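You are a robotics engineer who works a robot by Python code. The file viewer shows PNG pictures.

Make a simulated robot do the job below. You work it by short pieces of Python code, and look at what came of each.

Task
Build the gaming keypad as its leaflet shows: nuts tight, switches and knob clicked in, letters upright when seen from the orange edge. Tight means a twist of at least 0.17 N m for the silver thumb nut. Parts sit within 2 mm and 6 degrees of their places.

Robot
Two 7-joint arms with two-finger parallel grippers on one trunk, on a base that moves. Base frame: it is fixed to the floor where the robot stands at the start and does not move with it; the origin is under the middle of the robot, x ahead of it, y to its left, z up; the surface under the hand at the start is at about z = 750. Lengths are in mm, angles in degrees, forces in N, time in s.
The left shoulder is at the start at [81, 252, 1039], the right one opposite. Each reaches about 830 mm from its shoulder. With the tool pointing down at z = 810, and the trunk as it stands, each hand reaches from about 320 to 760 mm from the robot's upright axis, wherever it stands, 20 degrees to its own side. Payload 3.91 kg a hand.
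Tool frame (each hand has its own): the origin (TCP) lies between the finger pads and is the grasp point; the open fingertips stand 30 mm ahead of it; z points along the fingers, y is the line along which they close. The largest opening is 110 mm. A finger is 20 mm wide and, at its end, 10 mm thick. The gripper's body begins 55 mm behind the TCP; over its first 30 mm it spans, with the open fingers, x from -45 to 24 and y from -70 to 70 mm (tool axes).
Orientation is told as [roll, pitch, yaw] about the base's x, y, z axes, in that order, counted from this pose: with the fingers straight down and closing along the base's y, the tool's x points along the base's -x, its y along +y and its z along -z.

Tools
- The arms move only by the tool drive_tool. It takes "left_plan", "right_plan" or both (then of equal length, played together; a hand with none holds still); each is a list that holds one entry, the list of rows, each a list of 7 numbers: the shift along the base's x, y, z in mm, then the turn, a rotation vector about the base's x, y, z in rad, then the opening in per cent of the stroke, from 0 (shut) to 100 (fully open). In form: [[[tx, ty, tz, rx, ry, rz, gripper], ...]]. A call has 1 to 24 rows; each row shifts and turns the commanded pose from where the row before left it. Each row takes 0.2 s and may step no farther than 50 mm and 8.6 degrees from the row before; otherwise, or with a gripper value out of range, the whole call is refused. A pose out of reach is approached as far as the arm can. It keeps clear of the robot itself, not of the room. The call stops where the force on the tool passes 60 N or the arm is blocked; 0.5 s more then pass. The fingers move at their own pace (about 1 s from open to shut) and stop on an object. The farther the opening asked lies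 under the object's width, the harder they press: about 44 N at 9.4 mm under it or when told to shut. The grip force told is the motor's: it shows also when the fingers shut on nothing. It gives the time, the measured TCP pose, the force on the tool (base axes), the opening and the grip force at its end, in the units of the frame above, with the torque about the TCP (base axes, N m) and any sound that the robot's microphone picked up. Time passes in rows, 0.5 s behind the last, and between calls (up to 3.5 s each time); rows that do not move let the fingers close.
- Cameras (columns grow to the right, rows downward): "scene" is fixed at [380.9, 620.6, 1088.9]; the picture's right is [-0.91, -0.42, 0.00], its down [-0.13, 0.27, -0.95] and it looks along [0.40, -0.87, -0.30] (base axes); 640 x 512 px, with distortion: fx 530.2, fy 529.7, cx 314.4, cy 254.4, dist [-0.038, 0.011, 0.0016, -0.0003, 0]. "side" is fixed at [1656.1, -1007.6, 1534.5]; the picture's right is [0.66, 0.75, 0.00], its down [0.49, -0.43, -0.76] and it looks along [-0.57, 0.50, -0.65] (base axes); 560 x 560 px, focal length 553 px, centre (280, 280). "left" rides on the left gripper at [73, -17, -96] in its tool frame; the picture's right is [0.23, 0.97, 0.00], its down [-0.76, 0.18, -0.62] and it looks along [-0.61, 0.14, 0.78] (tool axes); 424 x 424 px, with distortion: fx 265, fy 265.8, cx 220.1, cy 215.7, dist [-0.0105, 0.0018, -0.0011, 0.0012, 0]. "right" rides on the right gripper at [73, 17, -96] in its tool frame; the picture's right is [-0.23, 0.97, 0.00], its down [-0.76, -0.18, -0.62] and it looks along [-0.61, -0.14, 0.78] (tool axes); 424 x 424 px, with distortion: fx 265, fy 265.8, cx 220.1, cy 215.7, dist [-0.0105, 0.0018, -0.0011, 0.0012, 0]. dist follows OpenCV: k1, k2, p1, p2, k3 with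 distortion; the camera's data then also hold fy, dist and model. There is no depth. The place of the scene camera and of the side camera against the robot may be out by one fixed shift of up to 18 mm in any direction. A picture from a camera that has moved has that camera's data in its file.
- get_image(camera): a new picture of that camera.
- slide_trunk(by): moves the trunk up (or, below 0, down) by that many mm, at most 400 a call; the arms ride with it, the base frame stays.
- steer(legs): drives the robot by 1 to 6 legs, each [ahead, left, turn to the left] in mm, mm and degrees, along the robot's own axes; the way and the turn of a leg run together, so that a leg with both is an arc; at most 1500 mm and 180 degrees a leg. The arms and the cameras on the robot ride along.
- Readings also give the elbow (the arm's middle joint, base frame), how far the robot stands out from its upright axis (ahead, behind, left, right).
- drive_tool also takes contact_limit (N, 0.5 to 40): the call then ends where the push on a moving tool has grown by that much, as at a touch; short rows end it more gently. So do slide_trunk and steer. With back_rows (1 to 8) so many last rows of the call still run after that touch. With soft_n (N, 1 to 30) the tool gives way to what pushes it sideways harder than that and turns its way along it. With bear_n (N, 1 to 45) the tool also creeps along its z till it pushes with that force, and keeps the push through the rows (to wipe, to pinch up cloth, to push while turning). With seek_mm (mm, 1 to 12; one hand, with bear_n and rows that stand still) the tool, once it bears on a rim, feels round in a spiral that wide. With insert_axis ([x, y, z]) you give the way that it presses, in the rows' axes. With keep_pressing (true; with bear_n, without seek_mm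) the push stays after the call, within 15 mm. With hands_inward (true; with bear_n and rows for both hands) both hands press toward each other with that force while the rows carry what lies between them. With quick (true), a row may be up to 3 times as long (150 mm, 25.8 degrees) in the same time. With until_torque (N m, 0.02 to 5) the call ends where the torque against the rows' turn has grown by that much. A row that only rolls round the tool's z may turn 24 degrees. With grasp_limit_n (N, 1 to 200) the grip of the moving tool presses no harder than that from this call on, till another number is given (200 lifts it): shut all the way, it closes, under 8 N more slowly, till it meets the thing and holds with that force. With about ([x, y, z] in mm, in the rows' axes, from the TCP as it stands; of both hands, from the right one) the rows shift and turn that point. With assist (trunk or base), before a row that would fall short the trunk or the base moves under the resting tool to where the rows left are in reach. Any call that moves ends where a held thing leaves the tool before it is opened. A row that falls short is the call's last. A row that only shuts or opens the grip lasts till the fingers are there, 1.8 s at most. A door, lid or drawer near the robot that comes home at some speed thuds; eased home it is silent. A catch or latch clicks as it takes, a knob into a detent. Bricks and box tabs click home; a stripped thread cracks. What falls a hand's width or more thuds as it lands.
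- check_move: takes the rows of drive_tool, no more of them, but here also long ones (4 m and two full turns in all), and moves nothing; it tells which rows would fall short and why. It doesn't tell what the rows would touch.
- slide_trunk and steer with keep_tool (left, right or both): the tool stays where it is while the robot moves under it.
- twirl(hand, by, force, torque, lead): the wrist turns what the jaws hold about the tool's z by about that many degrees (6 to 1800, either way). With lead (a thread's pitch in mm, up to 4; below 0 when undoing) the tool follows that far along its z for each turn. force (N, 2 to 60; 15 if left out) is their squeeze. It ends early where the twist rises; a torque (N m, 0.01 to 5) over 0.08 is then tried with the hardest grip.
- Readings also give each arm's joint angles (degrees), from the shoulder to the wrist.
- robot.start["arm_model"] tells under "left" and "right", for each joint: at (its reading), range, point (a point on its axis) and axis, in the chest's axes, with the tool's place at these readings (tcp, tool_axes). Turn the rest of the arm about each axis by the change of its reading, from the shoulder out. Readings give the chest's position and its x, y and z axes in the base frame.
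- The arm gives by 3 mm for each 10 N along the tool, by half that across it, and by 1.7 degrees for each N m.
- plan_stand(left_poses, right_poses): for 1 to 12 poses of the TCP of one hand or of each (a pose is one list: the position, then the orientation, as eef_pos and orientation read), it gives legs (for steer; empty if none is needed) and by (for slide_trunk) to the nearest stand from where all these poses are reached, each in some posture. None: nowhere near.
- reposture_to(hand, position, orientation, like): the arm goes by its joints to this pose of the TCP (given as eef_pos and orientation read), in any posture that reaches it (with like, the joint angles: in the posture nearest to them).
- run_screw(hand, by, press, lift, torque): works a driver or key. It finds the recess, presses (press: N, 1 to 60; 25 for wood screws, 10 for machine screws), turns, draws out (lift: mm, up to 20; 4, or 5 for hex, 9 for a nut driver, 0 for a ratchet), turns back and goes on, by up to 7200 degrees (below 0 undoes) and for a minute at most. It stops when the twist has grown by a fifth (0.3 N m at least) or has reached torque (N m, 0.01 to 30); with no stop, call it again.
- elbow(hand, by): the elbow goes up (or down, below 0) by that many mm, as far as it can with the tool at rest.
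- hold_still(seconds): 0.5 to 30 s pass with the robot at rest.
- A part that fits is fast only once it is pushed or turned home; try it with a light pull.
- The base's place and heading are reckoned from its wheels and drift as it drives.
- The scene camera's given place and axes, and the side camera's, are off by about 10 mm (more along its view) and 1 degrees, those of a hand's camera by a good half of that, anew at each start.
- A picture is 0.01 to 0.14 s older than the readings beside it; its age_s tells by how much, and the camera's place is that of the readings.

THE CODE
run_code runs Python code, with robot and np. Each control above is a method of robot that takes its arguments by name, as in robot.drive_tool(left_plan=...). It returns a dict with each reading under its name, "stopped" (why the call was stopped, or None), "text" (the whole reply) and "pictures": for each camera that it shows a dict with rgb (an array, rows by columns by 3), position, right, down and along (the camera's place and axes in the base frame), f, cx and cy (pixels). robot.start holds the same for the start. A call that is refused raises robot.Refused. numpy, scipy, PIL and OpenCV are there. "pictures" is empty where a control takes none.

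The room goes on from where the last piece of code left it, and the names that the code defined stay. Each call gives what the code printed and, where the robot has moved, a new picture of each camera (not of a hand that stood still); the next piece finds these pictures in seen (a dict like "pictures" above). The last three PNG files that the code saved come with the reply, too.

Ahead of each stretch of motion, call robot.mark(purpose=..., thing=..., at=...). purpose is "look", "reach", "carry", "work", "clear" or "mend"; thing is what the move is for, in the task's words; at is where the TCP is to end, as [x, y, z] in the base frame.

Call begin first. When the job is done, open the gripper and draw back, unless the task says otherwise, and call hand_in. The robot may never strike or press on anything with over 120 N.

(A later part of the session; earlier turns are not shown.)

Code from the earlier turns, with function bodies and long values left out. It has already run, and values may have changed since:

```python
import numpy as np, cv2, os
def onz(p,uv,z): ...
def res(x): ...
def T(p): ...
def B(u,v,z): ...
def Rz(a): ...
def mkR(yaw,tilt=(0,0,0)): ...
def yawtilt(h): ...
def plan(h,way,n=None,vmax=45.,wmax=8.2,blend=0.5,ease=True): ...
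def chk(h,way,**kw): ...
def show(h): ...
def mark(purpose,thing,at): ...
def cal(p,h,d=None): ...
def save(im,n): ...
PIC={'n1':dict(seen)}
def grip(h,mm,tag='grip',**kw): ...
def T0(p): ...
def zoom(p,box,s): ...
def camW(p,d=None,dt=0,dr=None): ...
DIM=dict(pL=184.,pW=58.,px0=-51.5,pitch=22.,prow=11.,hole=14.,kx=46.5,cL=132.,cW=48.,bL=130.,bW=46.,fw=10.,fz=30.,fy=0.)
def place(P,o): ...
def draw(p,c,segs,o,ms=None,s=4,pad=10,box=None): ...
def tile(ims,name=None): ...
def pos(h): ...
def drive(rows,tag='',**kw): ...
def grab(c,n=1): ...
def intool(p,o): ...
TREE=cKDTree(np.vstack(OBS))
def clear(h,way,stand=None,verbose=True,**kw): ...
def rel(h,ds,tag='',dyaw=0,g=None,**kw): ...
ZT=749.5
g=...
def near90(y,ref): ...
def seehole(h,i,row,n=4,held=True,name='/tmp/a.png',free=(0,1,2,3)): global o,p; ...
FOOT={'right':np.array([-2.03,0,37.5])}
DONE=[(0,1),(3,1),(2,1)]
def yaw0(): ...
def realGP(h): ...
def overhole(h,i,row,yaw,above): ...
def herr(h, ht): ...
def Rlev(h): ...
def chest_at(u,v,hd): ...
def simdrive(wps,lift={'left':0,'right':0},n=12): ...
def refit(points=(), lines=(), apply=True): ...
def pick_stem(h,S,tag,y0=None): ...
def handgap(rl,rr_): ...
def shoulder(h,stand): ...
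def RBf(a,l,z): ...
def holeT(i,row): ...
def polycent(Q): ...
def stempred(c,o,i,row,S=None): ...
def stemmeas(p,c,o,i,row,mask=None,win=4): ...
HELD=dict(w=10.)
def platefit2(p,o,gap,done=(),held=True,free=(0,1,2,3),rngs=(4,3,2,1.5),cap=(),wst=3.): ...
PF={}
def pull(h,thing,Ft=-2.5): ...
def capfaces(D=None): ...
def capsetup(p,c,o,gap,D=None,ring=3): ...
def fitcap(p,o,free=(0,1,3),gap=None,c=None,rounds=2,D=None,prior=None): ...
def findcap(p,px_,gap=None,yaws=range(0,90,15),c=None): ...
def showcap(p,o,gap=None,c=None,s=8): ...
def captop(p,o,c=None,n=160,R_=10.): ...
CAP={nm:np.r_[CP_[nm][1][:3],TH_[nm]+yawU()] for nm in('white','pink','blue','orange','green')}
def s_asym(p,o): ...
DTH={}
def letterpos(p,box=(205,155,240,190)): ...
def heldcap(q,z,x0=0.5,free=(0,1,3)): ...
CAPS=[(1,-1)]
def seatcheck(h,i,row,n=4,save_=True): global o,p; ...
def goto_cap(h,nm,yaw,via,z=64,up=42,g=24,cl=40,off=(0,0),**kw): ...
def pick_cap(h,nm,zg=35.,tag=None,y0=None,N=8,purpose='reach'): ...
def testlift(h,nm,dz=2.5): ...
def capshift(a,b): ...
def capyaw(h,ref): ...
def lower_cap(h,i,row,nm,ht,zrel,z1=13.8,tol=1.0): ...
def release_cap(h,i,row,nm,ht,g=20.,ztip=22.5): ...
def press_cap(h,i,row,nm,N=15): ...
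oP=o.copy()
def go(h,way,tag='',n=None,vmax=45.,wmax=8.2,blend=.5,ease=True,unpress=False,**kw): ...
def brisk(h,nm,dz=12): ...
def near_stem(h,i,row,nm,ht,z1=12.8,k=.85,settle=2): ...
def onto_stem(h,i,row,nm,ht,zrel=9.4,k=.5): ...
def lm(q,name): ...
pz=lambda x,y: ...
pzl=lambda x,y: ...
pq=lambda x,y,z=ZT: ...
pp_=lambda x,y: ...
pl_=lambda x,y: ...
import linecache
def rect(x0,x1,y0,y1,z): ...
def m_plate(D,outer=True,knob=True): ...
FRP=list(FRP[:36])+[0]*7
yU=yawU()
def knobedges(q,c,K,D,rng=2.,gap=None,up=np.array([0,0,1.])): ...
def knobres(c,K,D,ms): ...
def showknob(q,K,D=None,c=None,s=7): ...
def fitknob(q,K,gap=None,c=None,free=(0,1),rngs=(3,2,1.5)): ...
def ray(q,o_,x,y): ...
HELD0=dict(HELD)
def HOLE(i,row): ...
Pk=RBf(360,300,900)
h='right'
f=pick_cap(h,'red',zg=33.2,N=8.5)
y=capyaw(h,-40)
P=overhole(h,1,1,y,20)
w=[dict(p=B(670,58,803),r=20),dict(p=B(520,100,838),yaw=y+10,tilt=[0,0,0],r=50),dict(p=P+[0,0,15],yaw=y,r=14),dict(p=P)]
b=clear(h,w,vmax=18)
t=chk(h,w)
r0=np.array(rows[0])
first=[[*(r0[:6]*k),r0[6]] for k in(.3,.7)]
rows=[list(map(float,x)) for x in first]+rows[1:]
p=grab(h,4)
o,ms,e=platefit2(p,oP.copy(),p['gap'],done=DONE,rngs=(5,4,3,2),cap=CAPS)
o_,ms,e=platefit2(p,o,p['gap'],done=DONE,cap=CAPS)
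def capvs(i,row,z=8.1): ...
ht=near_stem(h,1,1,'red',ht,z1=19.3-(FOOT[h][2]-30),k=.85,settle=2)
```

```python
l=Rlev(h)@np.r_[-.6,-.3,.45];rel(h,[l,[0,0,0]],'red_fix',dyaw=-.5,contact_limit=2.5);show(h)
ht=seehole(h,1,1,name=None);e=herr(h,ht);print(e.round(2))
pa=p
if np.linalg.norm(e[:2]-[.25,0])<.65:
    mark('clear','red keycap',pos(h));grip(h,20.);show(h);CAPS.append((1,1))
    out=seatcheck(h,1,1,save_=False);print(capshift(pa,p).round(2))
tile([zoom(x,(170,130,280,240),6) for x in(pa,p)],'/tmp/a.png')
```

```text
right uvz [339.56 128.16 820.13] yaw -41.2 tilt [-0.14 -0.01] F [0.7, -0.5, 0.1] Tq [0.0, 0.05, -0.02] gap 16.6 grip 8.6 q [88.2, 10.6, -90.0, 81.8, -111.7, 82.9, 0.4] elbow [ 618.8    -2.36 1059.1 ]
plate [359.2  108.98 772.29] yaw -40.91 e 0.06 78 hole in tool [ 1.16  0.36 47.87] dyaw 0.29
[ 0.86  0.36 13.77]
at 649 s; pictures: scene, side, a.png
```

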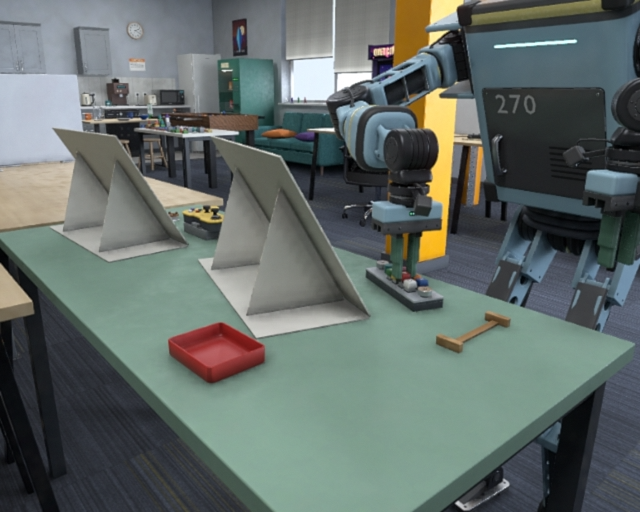

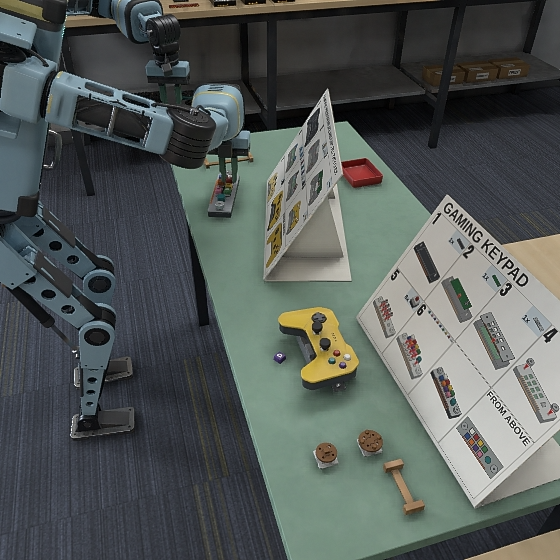

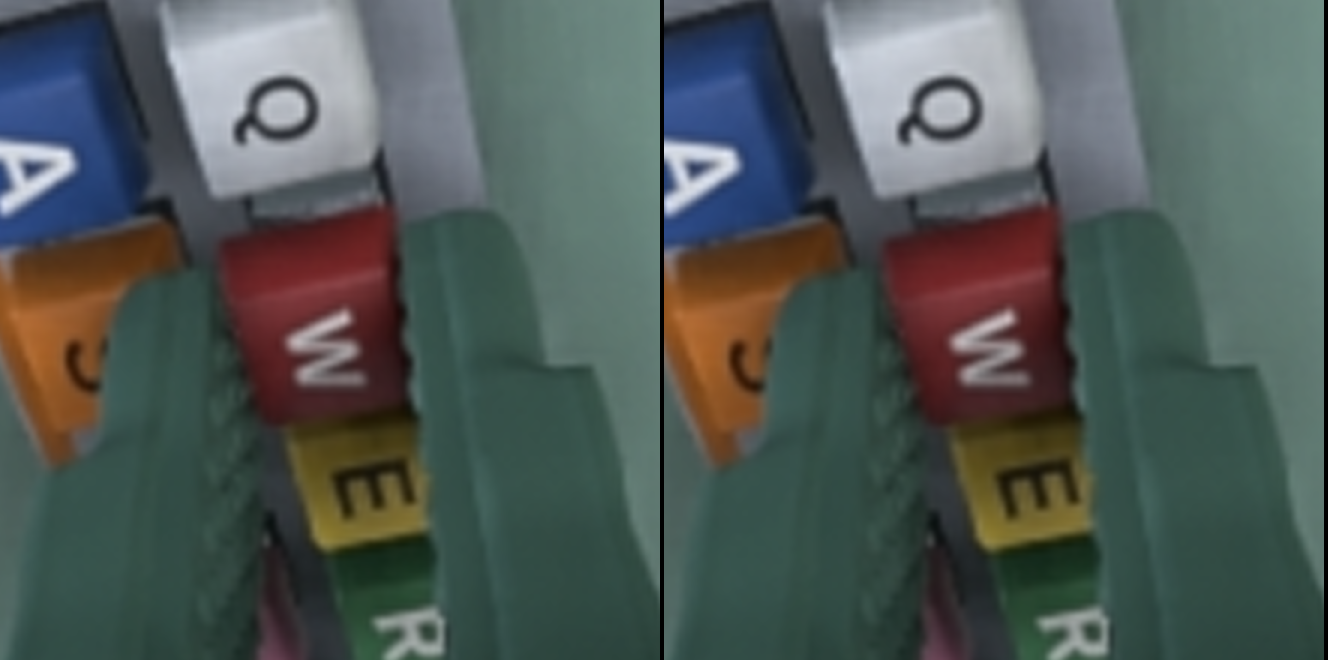

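```python
mark('clear','red keycap',pos(h));grip(h,20.);show(h);CAPS.append((1,1))
out=seatcheck(h,1,1,save_=False);print(capshift(pa,p).round(2),capvs(1,1),capvs(0,1))
tile([zoom(x,(170,130,280,240),6) for x in(pa,p)],'/tmp/a.png')
```

```text
right uvz [339.66 128.16 820.35] yaw -41.2 tilt [-0.14 -0.01] F [-0.4, -0.6, 0.2] Tq [-0.01, 0.03, 0.02] gap 19.6 grip 0.0 q [88.3, 10.5, -90.0, 81.8, -111.7, 82.9, 0.4] elbow [ 618.8    -2.36 1059.1 ]
plate [359.29 108.79 772.12] -40.91 cap vs hole [-0.25  0.18  7.89  0.3   8.82] stems 0 hole in tool [ 1.11  0.17 48.27]
[ 0.6  -6.8   0.98] [-0.33  0.21  0.27  9.05] [0.19 0.18 0.46 4.89]
at 650 s; pictures: scene, right, side, a.png
```

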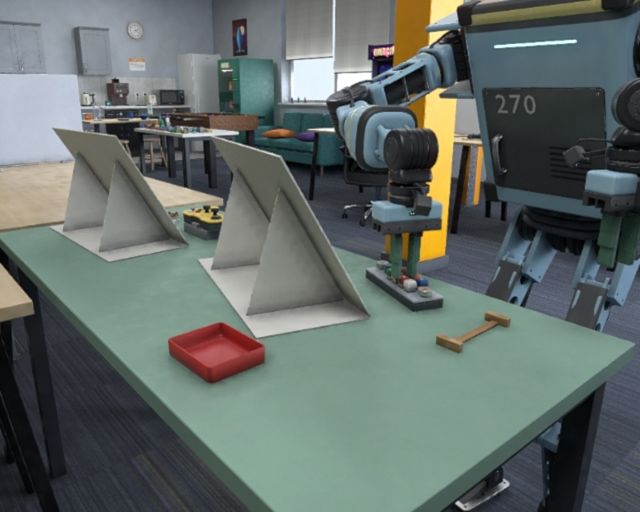

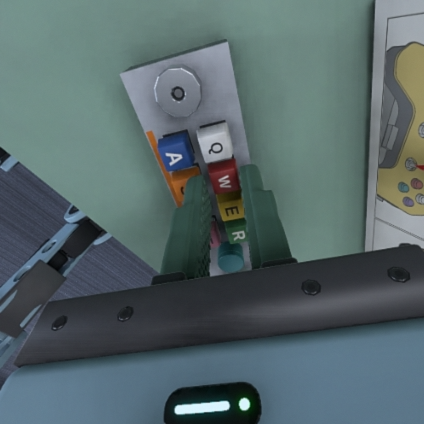

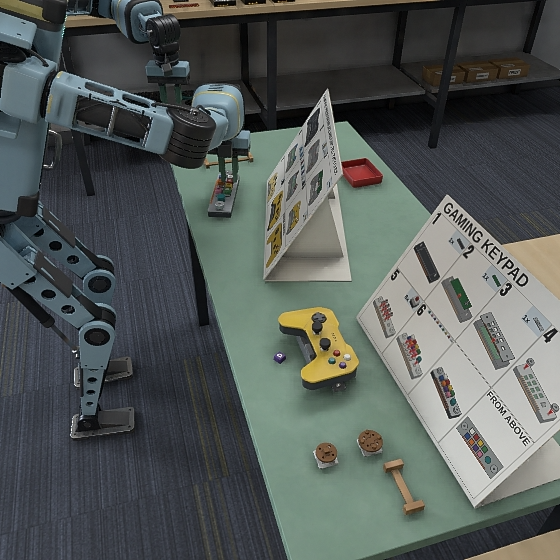

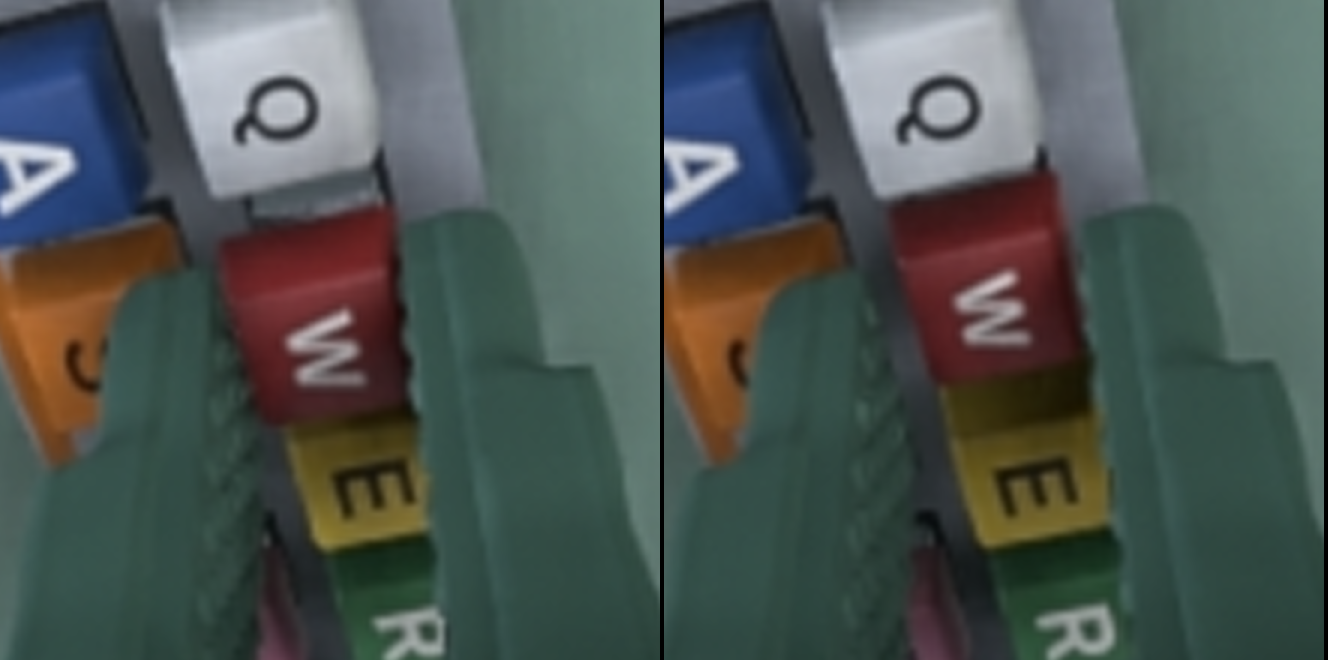

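```python
mark('work','red keycap',pos(h));rel(h,[Rlev(h)@[.6,0,-3.]],'red_off');ht=seehole(h,1,1,name=None,held=False)
assert ht[2]-30>19.3
top=press_cap(h,1,1,'red')
print('controller model',[(round(float(a)),round(float(b))) for a,b in zip(TREE.data[(TREE.data[:,0]>870)&(TREE.data[:,1]<230)].min(0),TREE.data[(TREE.data[:,0]>870)&(TREE.data[:,1]<230)].max(0))])
sd=grab('side',10);save(zoom(sd,(255,295,375,400),9),'/tmp/a.png')
```

```text
plate [359.83 109.   771.86] yaw -40.92 e 0.05 79 hole in tool [-0.11  0.77 51.47] dyaw 0.28
right uvz [337.32 129.2  818.22] yaw -41.2 tilt [ 0.29 -0.12] F [2.1, -1.2, 14.7] Tq [-0.06, -0.06, 0.01] gap 3.4 grip 0.0 q [88.2, 10.3, -90.0, 81.4, -111.9, 82.7, 0.3] elbow [ 615.03   -3.13 1058.6 ]
plate [358.14 108.84 771.28] yaw -40.85 e 0.06 88 hole in tool [-0.02 -0.23 47.64] dyaw 0.35
cap top above plate 17.64 snap False
controller model [(880, 1060), (100, 215), (815, 815)]
at 653 s; pictures: scene, right, side, a.png
```

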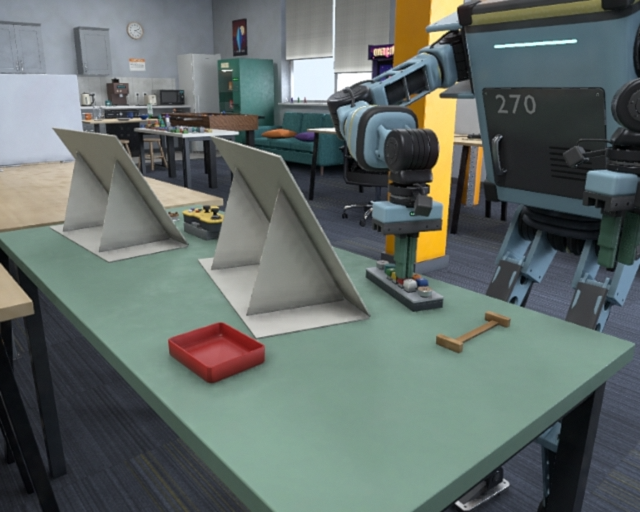

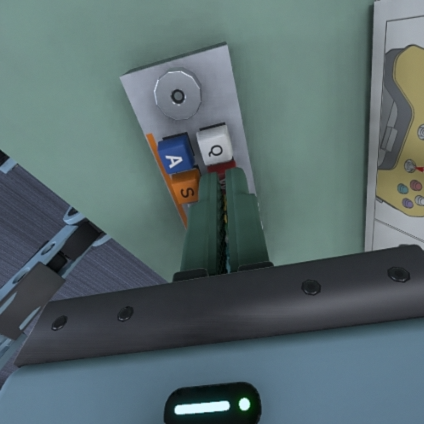

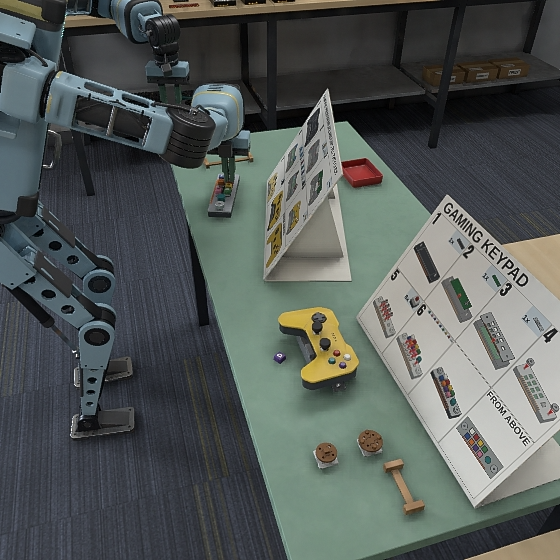

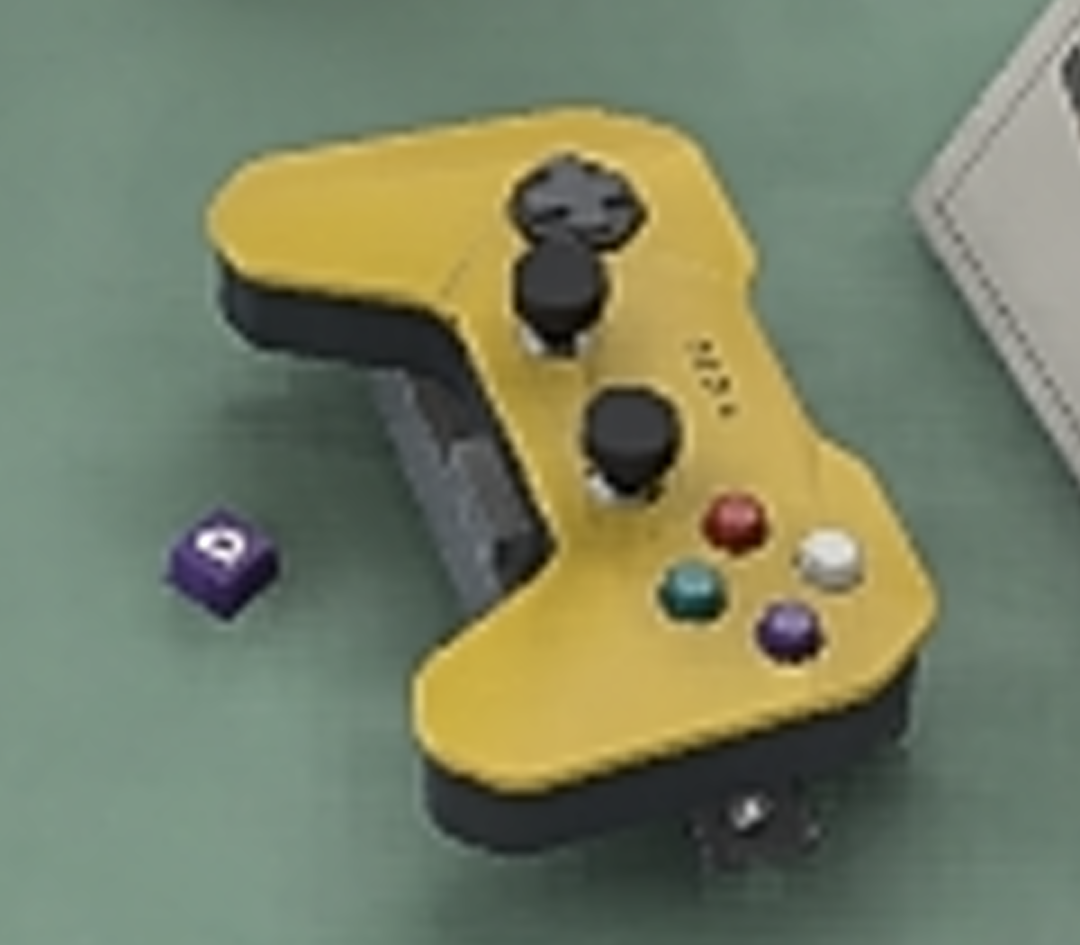

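```python
oP[:]=o
sc=grab('scene',8)
try: cs_=cal(sd,'side')
except Exception as ex: print(ex)
zp=lambda x,y:(255+(x+.5)/9-.5,295+(y+.5)/9-.5)
save(zoom(sc,(170,195,235,250),14),'/tmp/b.png')
```

```text
at 653 s; pictures: b.png
```

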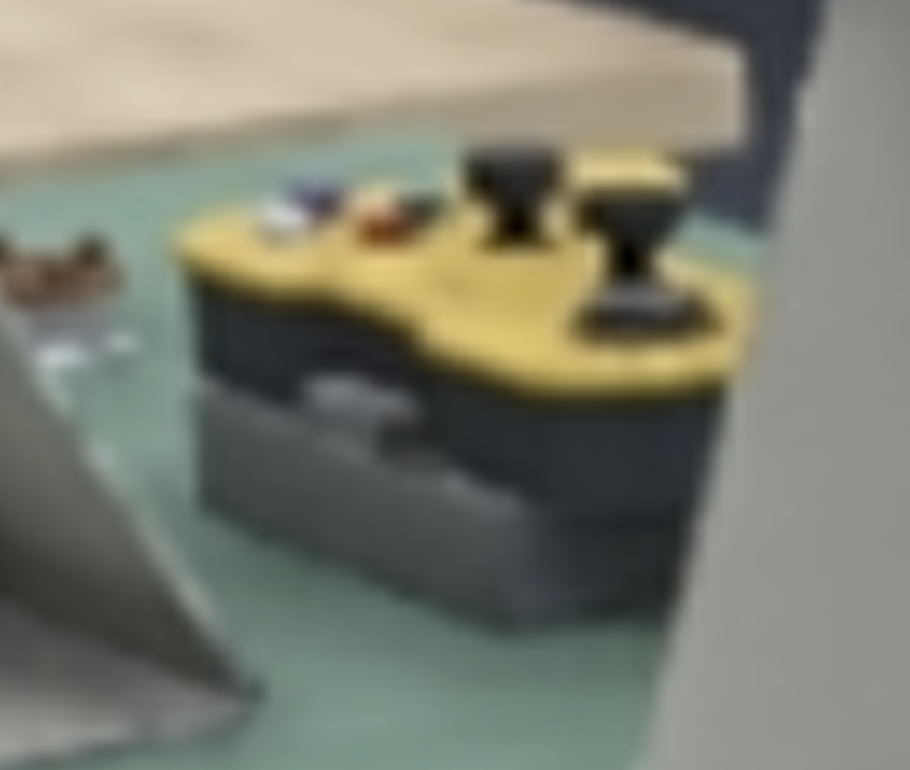

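```python
cs_=cal(sd,'side');cc_=cal(sc,'scene');zs=lambda x,y:(170+(x+.5)/14-.5,195+(y+.5)/14-.5)
def tri(pa_,pb_):
    rs=[]
    for c_,px_ in((cs_,pa_),(cc_,pb_)):
        a=np.array(c_['position']);d=onz(c_,px_,700)-a;rs.append((a,d/np.linalg.norm(d)))
    A_=sum(np.eye(3)-np.outer(d,d) for a,d in rs);X=np.linalg.solve(A_,sum((np.eye(3)-np.outer(d,d))@a for a,d in rs));return T0(X).round(1)
print('stick L',tri(zp(562,280),zs(628,195)),'stick R',tri(zp(632,425),zs(513,152)),'red button',tri(zp(735,518),zs(385,212)))
for z in(795,):
    print([T0(onz(cs_,zp(*v),z))[:2].round().tolist() for v in((207,220),(240,268),(455,315),(555,548),(415,685),(440,760),(520,790))])
g=onz(cs_,zp(222,552),ZT+9.7);print('purple',T0(g))
res=sorted([fitcap(sd,[g[0],g[1],ZT,y_],c=cs_) for y_ in range(0,90,15)],key=lambda x:x[1])[:3]
for C_,e in res:print(T0(C_[:3]),(C_[3]-yaw0)%90 if np.isscalar(yaw0) else (C_[3]-yaw0())%90,e)
C_=res[0][0];tile([showcap(sd,C_,c=cs_,s=14),captop(sd,C_,c=cs_,n=300,R_=9)],'/tmp/a.png');print(C_[3]-(yaw0 if np.isscalar(yaw0) else yaw0()))
```

```text
Traceback (most recent call last):
  File "code259", line 7, in <module>
    print('stick L',tri(zp(562,280),zs(628,195)),'stick R',tri(zp(632,425),zs(513,152)),'red button',tri(zp(735,518),zs(385,212)))
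                    ~~~^^^^^^^^^^^^^^^^^^^^^^^^^
  File "code259", line 5, in tri
    a=np.array(c_['position']);d=onz(c_,px_,700)-a;rs.append((a,d/np.linalg.norm(d)))
                                 ~~~^^^^^^^^^^^^
  File "code2", line 10, in onz
    r=ray(p,uv); o=np.array(p['position'])
TypeError: ray() missing 2 required positional arguments: 'x' and 'y'
at 653 s; pictures: none, as the robot has not moved
```

```python
import ast,collections
defs=collections.defaultdict(list)
for k,v in list(linecache.cache.items()):
    if k.startswith('code') and k[4:].isdigit() and len(v)>2:
        src=''.join(v[2])
        try: tr=ast.parse(src)
        except Exception: continue
        for nd in tr.body:
            if isinstance(nd,ast.FunctionDef): defs[nd.name].append((int(k[4:]),ast.get_source_segment(src,nd)))
for n_,L in defs.items():
    L.sort()
    if len(L)>1 and L[-1][0]>195: print(n_,[a for a,b in L])
    if not callable(globals().get(n_)): print('not callable now:',n_)
exec([b for a,b in defs['ray'] if a<195][-1]);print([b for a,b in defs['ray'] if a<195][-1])
print('stick L',tri(zp(562,280),zs(628,195)),'stick R',tri(zp(632,425),zs(513,152)),'red button',tri(zp(735,518),zs(385,212)))
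print([T0(onz(cs_,zp(*v),795))[:2].round().tolist() for v in((207,220),(240,268),(455,315),(555,548),(415,685),(440,760),(520,790))])
g=onz(cs_,zp(222,552),ZT+9.7);print('purple',T0(g));Y0=yaw0 if np.isscalar(yaw0) else yaw0()
res=sorted([fitcap(sd,[g[0],g[1],ZT,y_],c=cs_) for y_ in range(0,90,15)],key=lambda x:x[1])[:3]
for C_,e in res:print(T0(C_[:3]),C_[3]-Y0,e)
C_=res[0][0];tile([showcap(sd,C_,c=cs_,s=14),captop(sd,C_,c=cs_,n=300,R_=9)],'/tmp/a.png')
```

```text
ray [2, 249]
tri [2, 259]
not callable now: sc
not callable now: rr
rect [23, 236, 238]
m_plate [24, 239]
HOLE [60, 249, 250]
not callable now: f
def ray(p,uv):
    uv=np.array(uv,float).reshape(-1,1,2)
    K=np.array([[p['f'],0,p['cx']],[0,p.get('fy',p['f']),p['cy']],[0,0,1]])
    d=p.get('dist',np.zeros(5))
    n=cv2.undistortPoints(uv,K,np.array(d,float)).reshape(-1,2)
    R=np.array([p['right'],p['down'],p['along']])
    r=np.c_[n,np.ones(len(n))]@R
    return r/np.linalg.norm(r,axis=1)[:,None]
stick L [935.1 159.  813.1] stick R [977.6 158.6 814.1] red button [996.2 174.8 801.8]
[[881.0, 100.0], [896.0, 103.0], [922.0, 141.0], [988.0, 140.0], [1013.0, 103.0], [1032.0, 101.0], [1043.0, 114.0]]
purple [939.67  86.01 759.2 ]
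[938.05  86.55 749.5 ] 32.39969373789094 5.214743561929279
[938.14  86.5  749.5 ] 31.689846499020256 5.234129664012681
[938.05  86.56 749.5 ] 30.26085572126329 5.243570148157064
at 653 s; pictures: a.png
```

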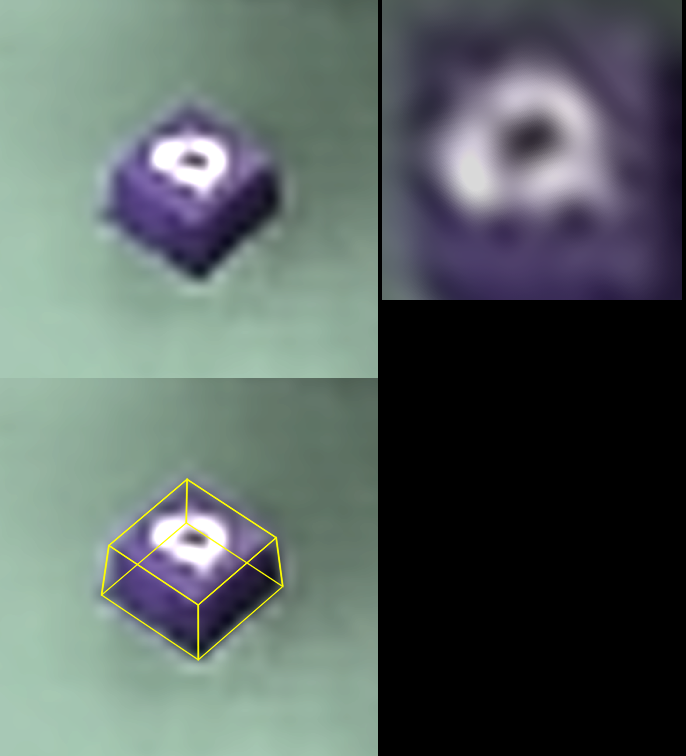

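```python
CAP['purple']=np.r_[B(938,86.5,ZT),122+yU];C=CAP['purple'];yP=32+yU
w=[dict(d=[0,0,35],r=30),dict(p=B(520,65,870),yaw=yU-5,tilt=[0,0,0],g=23.5,r=60),dict(p=B(860,50,870),yaw=yP,r=40),dict(p=np.r_[C[:2],ZT+88])]
b=clear(h,w);t=chk(h,w);print(t);assert 'every row' in t and min(v[0] for k,v in b.items() if k!='fing')>45
mark('reach','purple keycap',np.r_[C[:2],ZT+33]);go(h,w,'purple_pre',unpress=True);show(h)
q=grab(h,6);PIC['purple_pre']=q;c=camW(q)
im=cv2.resize(q['rgb'],None,fx=2.5,fy=2.5,interpolation=cv2.INTER_CUBIC);save(im,'/tmp/b.png')
res=sorted([fitcap(q,C+[dx,dy,0,0],gap=q['gap']) for dx,dy in((0,0),(4,0),(-4,0),(0,4),(0,-4))],key=lambda x:x[1]);C,e=res[0];print(T(C[:3]),C[3]-yU,e,intool(q,C).round(2))
tile([showcap(q,C),captop(q,C,n=300,R_=9)],'/tmp/a.png')
```

```text
right clearance {'upper': (225, 1), 'elbow': (216, 1), 'fore': (172, 0), 'wrist': (91, 15), 'body': (76, 15), 'fing': (3, 14)} of 16 ik err 0.0 q [89.0, 71.0, -90.0, 68.0, -89.0, 69.0, -128.0] elbow [ 879. -195. 1138.]
every row is in reach
right uvz [938.99  86.17 836.65] yaw 11.7 tilt [-0.24  0.16] F [-0.3, 0.7, 0.0] Tq [0.01, -0.01, -0.01] gap 23.5 grip 0.3 q [89.9, 70.7, -89.9, 67.5, -88.8, 69.2, -128.5] elbow [ 875.15 -193.65 1141.1 ]
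[939.51  90.23 749.5 ] 122.95824961724007 3.677866572294271 [-2.66  3.21 87.65]
at 657 s; pictures: scene, right, side, b.png, a.png
```

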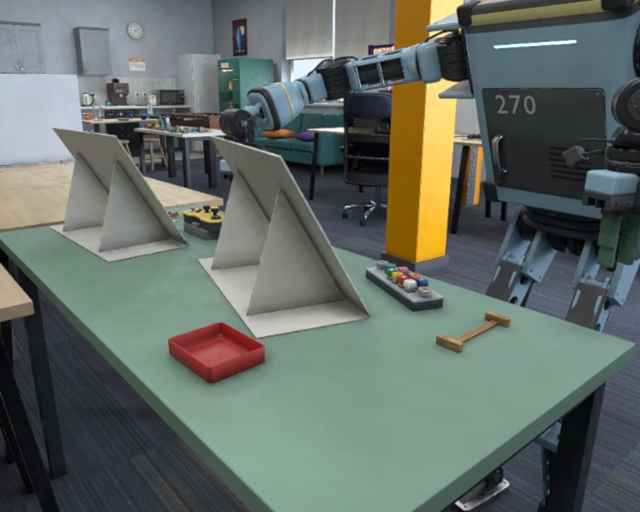

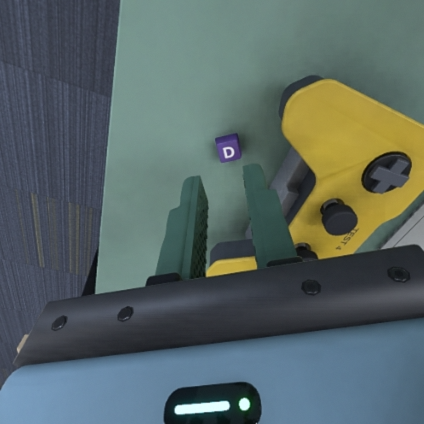

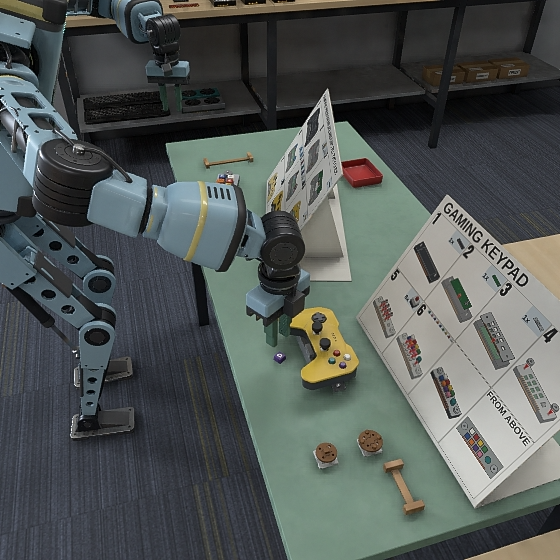

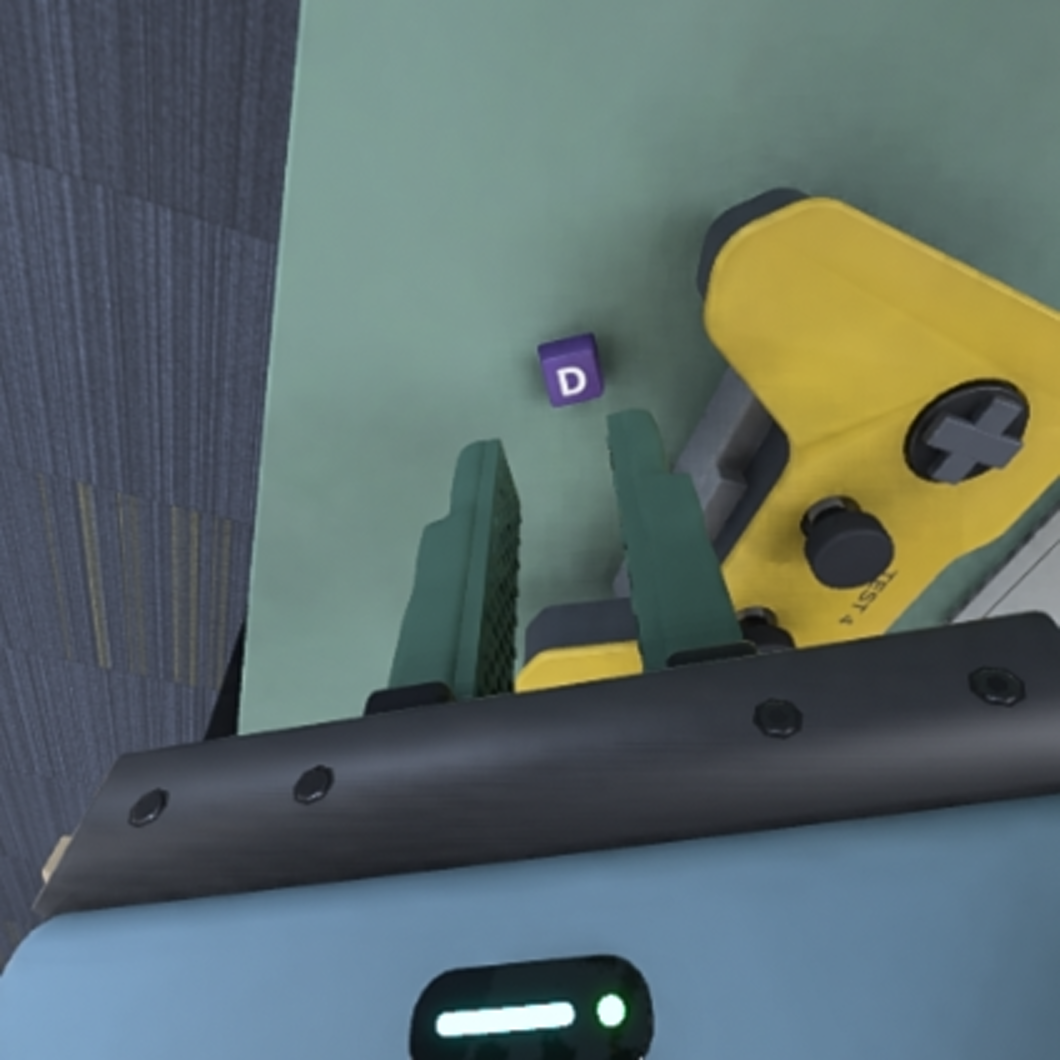

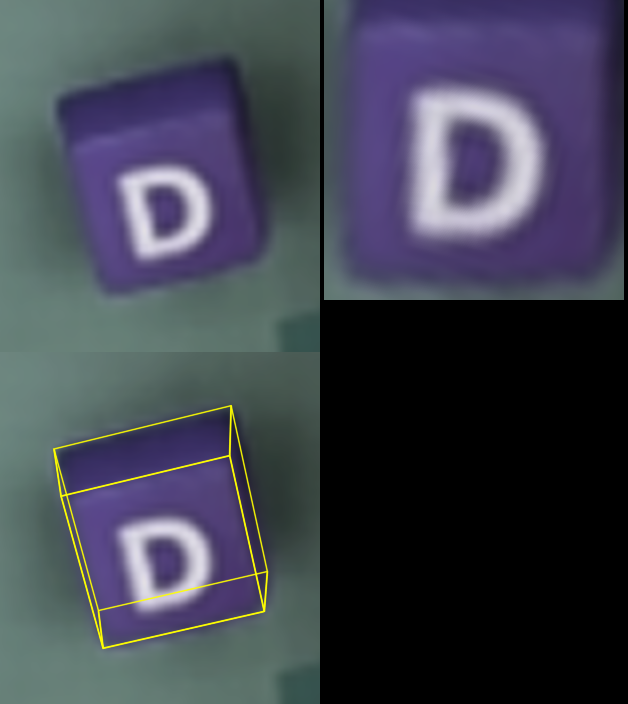

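```python
CAP['purple']=C;yaw=near90(C[3]-1.5,yawtilt(h)[0]);R=mkR(yaw)
for z in(793,798):
    Hs=np.array([onz(c,((x+.5)/2.5-.5,(y+.5)/2.5-.5),z) for x,y in((720,250),(705,300),(707,330),(730,365),(760,400),(788,440),(785,470),(755,520),(722,565))]);L=(Hs-C[:3])@R
    print(z,L[:,:2].round().tolist(),'gap to finger',np.min(np.hypot(np.clip(np.abs(L[:,0])-10.5,0,None),np.clip(np.abs(L[:,1])-31,0,None))).round(1))
G=np.r_[C[:2],ZT+56]
go(h,[dict(p=G+[0,0,12],yaw=yaw,tilt=[0,0,0],r=5),dict(p=G)],'purple_pre2',vmax=12);show(h)
q=grab(h,6);C,e=fitcap(q,C,gap=q['gap']);print(T(C[:3]),C[3]-yU,e,intool(q,C).round(2));CAP['purple']=C
tile([showcap(q,C),captop(q,C,n=300,R_=9),zoom(q,(150,60,400,300),3)],'/tmp/a.png')
```

```text
793 [[37.0, 40.0], [27.0, 36.0], [20.0, 35.0], [10.0, 40.0], [-0.0, 47.0], [-13.0, 54.0], [-23.0, 53.0], [-38.0, 44.0], [-52.0, 34.0]] gap to finger 9.2
798 [[39.0, 39.0], [29.0, 35.0], [22.0, 35.0], [13.0, 39.0], [2.0, 46.0], [-10.0, 52.0], [-19.0, 51.0], [-34.0, 43.0], [-48.0, 34.0]] gap to finger 8.6
right uvz [939.32  90.31 805.79] yaw 10.8 tilt [-0.06 -0.22] F [0.3, -0.6, -0.7] Tq [0.0, 0.0, -0.02] gap 23.5 grip 0.0 q [86.5, 67.8, -90.1, 63.3, -88.1, 65.3, -129.0] elbow [ 871.07 -183.32 1123.1 ]
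[939.    90.87 749.5 ] 123.35055652979825 4.694101101313755 [ 0.04  1.19 56.44]
at 658 s; pictures: scene, right, side, a.png
```

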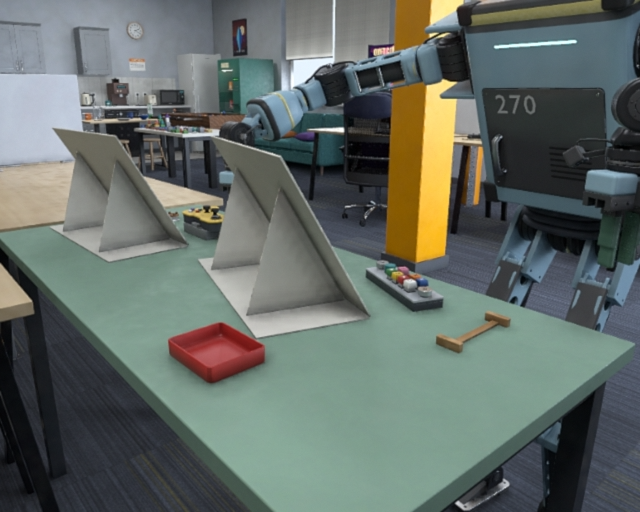

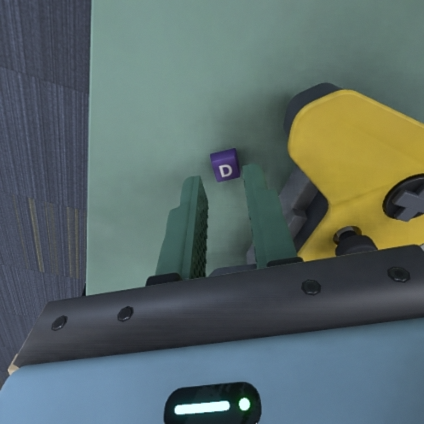

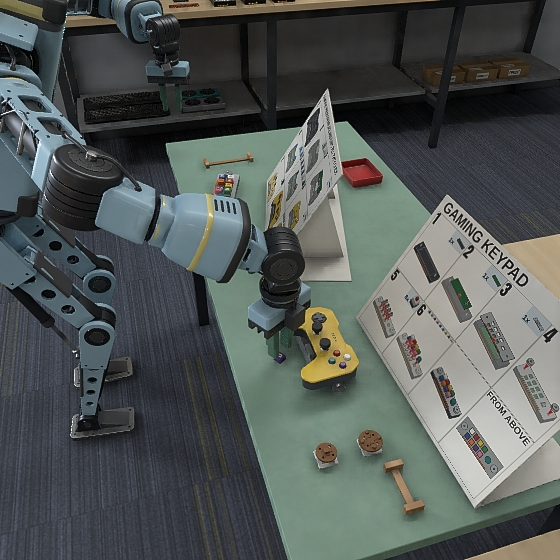

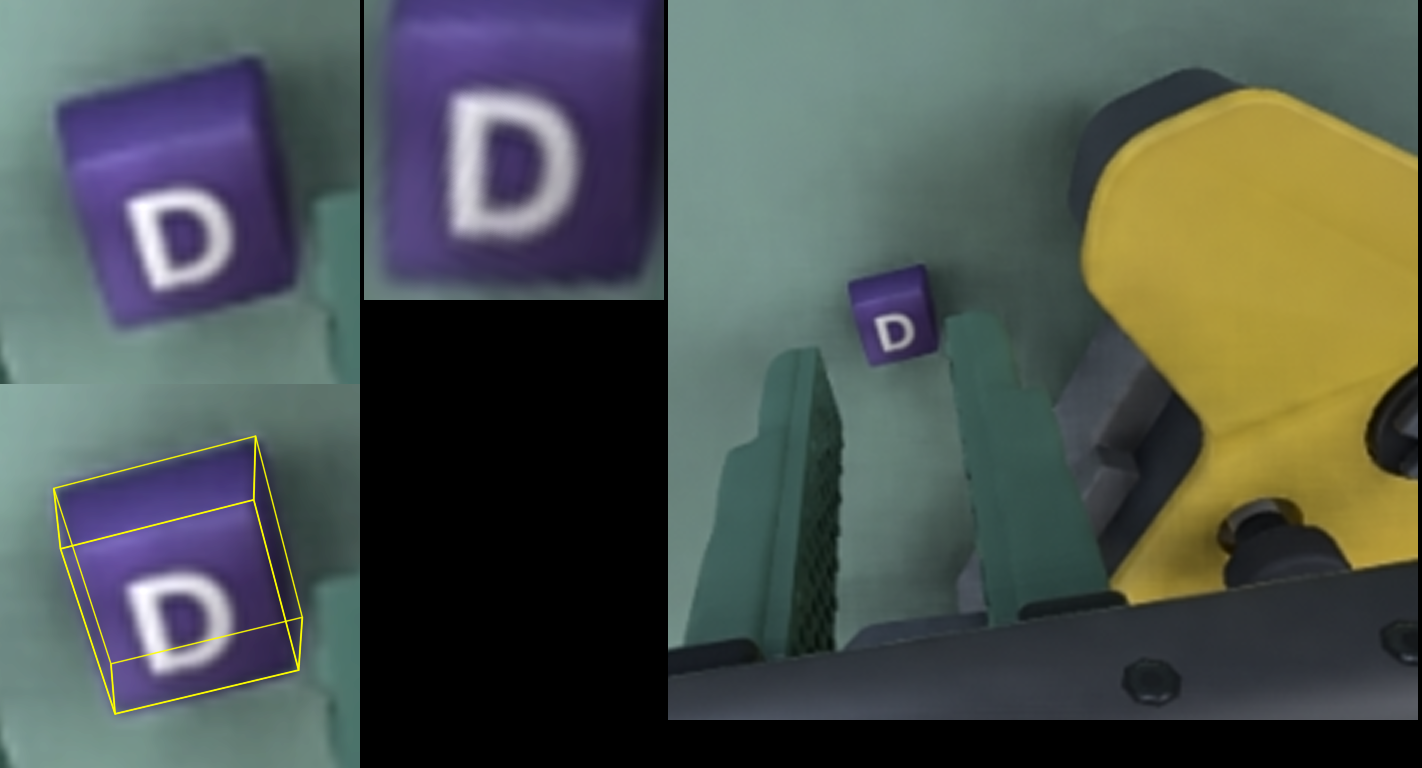

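```python
CAP['purple'][3]-=1.5
f=pick_cap(h,'purple',zg=33.1,N=8.5);print(f,DTH)
if f is not None: print(brisk(h,'purple',dz=10))
tile([zoom(PIC[k],(180,140,270,230),5) for k in('purple_open','purple_held','purple_up','red_up') if k in PIC],'/tmp/a.png')
```

```text
in tool [-1.02 -0.64 32.5 ] free z [-2.03 -0.81 34.07] dyaw -0.1 F [0.2, 0.2, -1.6]
right uvz [938.5   90.36 782.3 ] yaw 11.3 tilt [-0.06 -0.22] F [-0.8, -0.2, 1.3] Tq [0.01, 0.02, 0.01] gap 16.5 grip 11.1 q [83.8, 65.5, -90.1, 59.9, -87.3, 62.7, -130.9] elbow [ 864.61 -176.35 1110.  ]
held [-0.13  0.47 32.5   2.05]
[-1.02  0.   32.5 ] {'left': -180.0, 'right': np.float64(90.0)}
right uvz [938.64  90.22 792.93] yaw 11.3 tilt [-0.04 -0.31] F [0.1, -0.6, 0.4] Tq [0.03, -0.01, 0.0] gap 16.5 grip 9.7 q [84.8, 66.7, -89.9, 61.6, -87.9, 63.8, -130.2] elbow [ 866.34 -179.54 1117.6 ]
shift [0. 0. 1.] gap 16.5 16.5
True
at 660 s; pictures: scene, right, side, a.png
```

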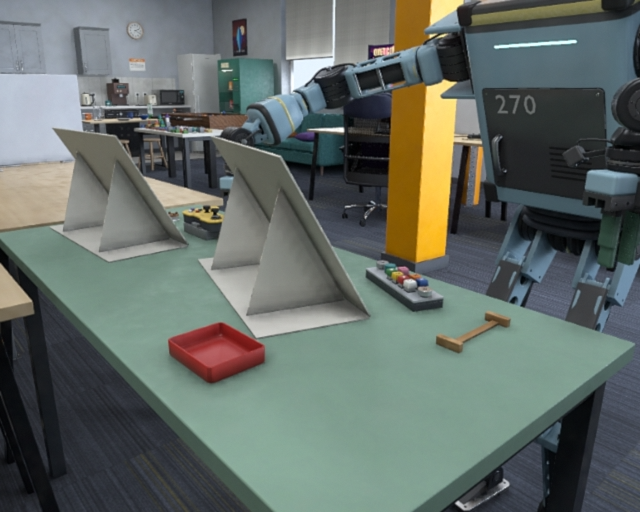

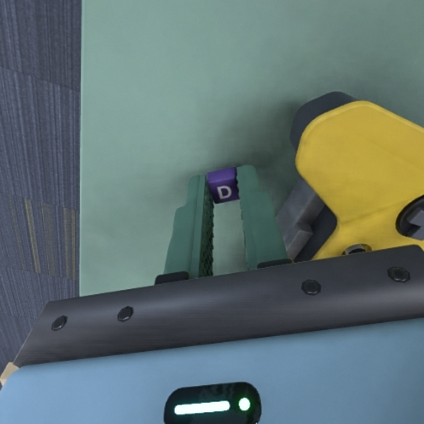

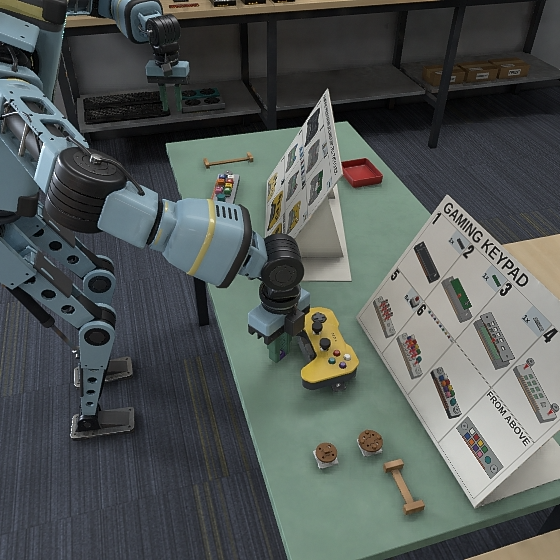

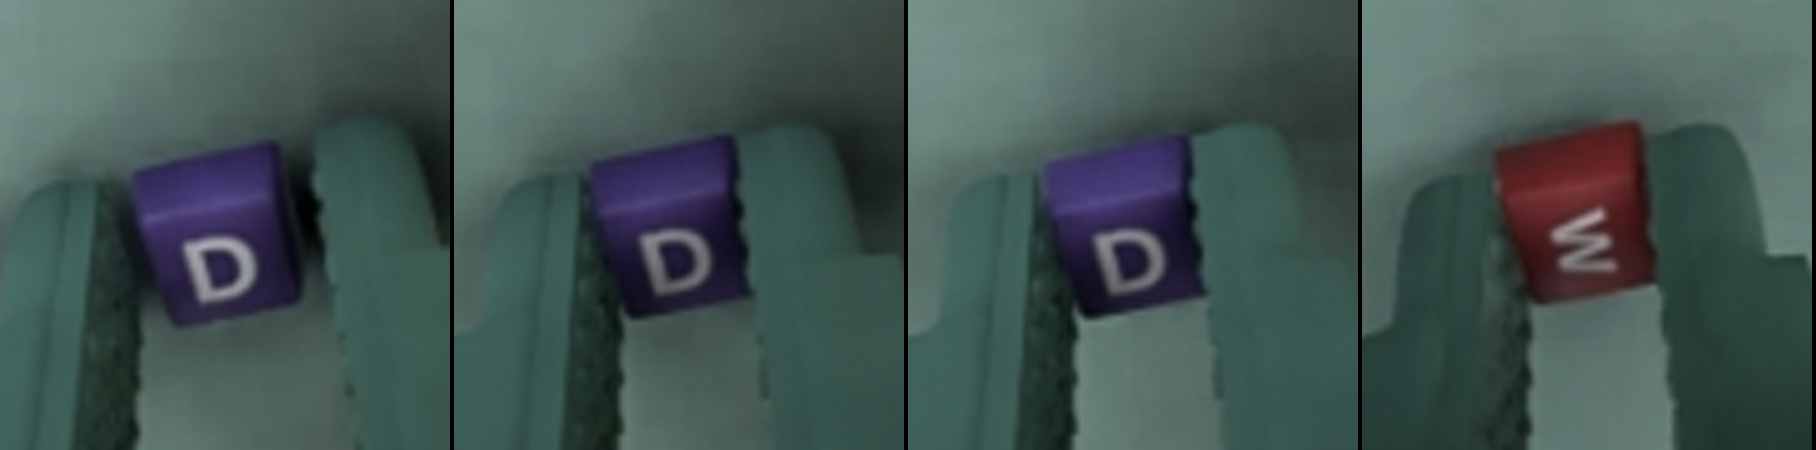

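```python
FOOT[h]=np.array([-.55,0.,33.1]);y=capyaw(h,-130);print(y)
P=overhole(h,2,-1,y,20)
w=[dict(p=B(936,72,835),r=25),dict(p=B(860,58,835),yaw=yU+22,tilt=[0,0,0],r=40),dict(p=B(690,62,828),yaw=yU-25,r=60),dict(p=B(470,85,840),yaw=y+18,r=50),dict(p=P+[0,0,15],yaw=y,r=14),dict(p=P)]
b=clear(h,w,vmax=22);t=chk(h,w);print(t);assert min(v[0] for k,v in b.items() if k!='fing')>25 and 'every row' in t
rows=plan(h,w,vmax=22);r0=np.array(rows[0]);first=[[*(r0[:6]*k),r0[6]] for k in(.3,.7)];rows=[list(map(float,x)) for x in first]+rows[1:];print(len(rows))
mark('carry','purple keycap',P);drive({h:rows},'purple_over');show(h)
p=grab(h,4);PIC['purple_over']=p;print(capshift(PIC['purple_held'],p).round(2))
o,ms,e=platefit2(p,oP.copy(),p['gap'],done=DONE,rngs=(5,4,3,2),cap=CAPS)
ht=seehole(h,2,-1,name=None);print('err',herr(h,ht).round(2),PF['stems'],PF['sd'].round(2))
o_,ms,e=platefit2(p,o,p['gap'],done=DONE,cap=CAPS)
save(draw(p,camW(p),m_plate(DIM),o,ms,s=3,box=(20,50,424,290)),'/tmp/a.png')
```

```text
-130.8481239519232
right clearance {'upper': (219, 28), 'elbow': (210, 28), 'fore': (144, 0), 'wrist': (57, 0), 'body': (41, 0), 'fing': (6, 0)} of 31 ik err 0.0 q [82.0, 14.0, -83.0, 90.0, -118.0, 89.0, 92.0] elbow [ 634.  -20. 1032.]
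every row is in reach
32
right uvz [349.95  98.77 823.83] yaw -130.9 tilt [ 0.38 -0.33] F [0.4, 0.6, 1.0] Tq [-0.04, -0.01, 0.0] gap 16.5 grip 10.6 q [82.8, 14.2, -84.3, 90.8, -117.9, 88.7, 93.0] elbow [ 633.78  -19.81 1035.1 ]
[0.2  0.   0.86]
plate [357.5  108.13 771.17] yaw -40.60 e 0.10 67 hole in tool [-1.06 -0.71 53.51] dyaw 0.30
err [-0.51 -0.71 20.41] 0 [0.04 0.05 0.07 0.03]
at 668 s; pictures: scene, right, side, a.png
```

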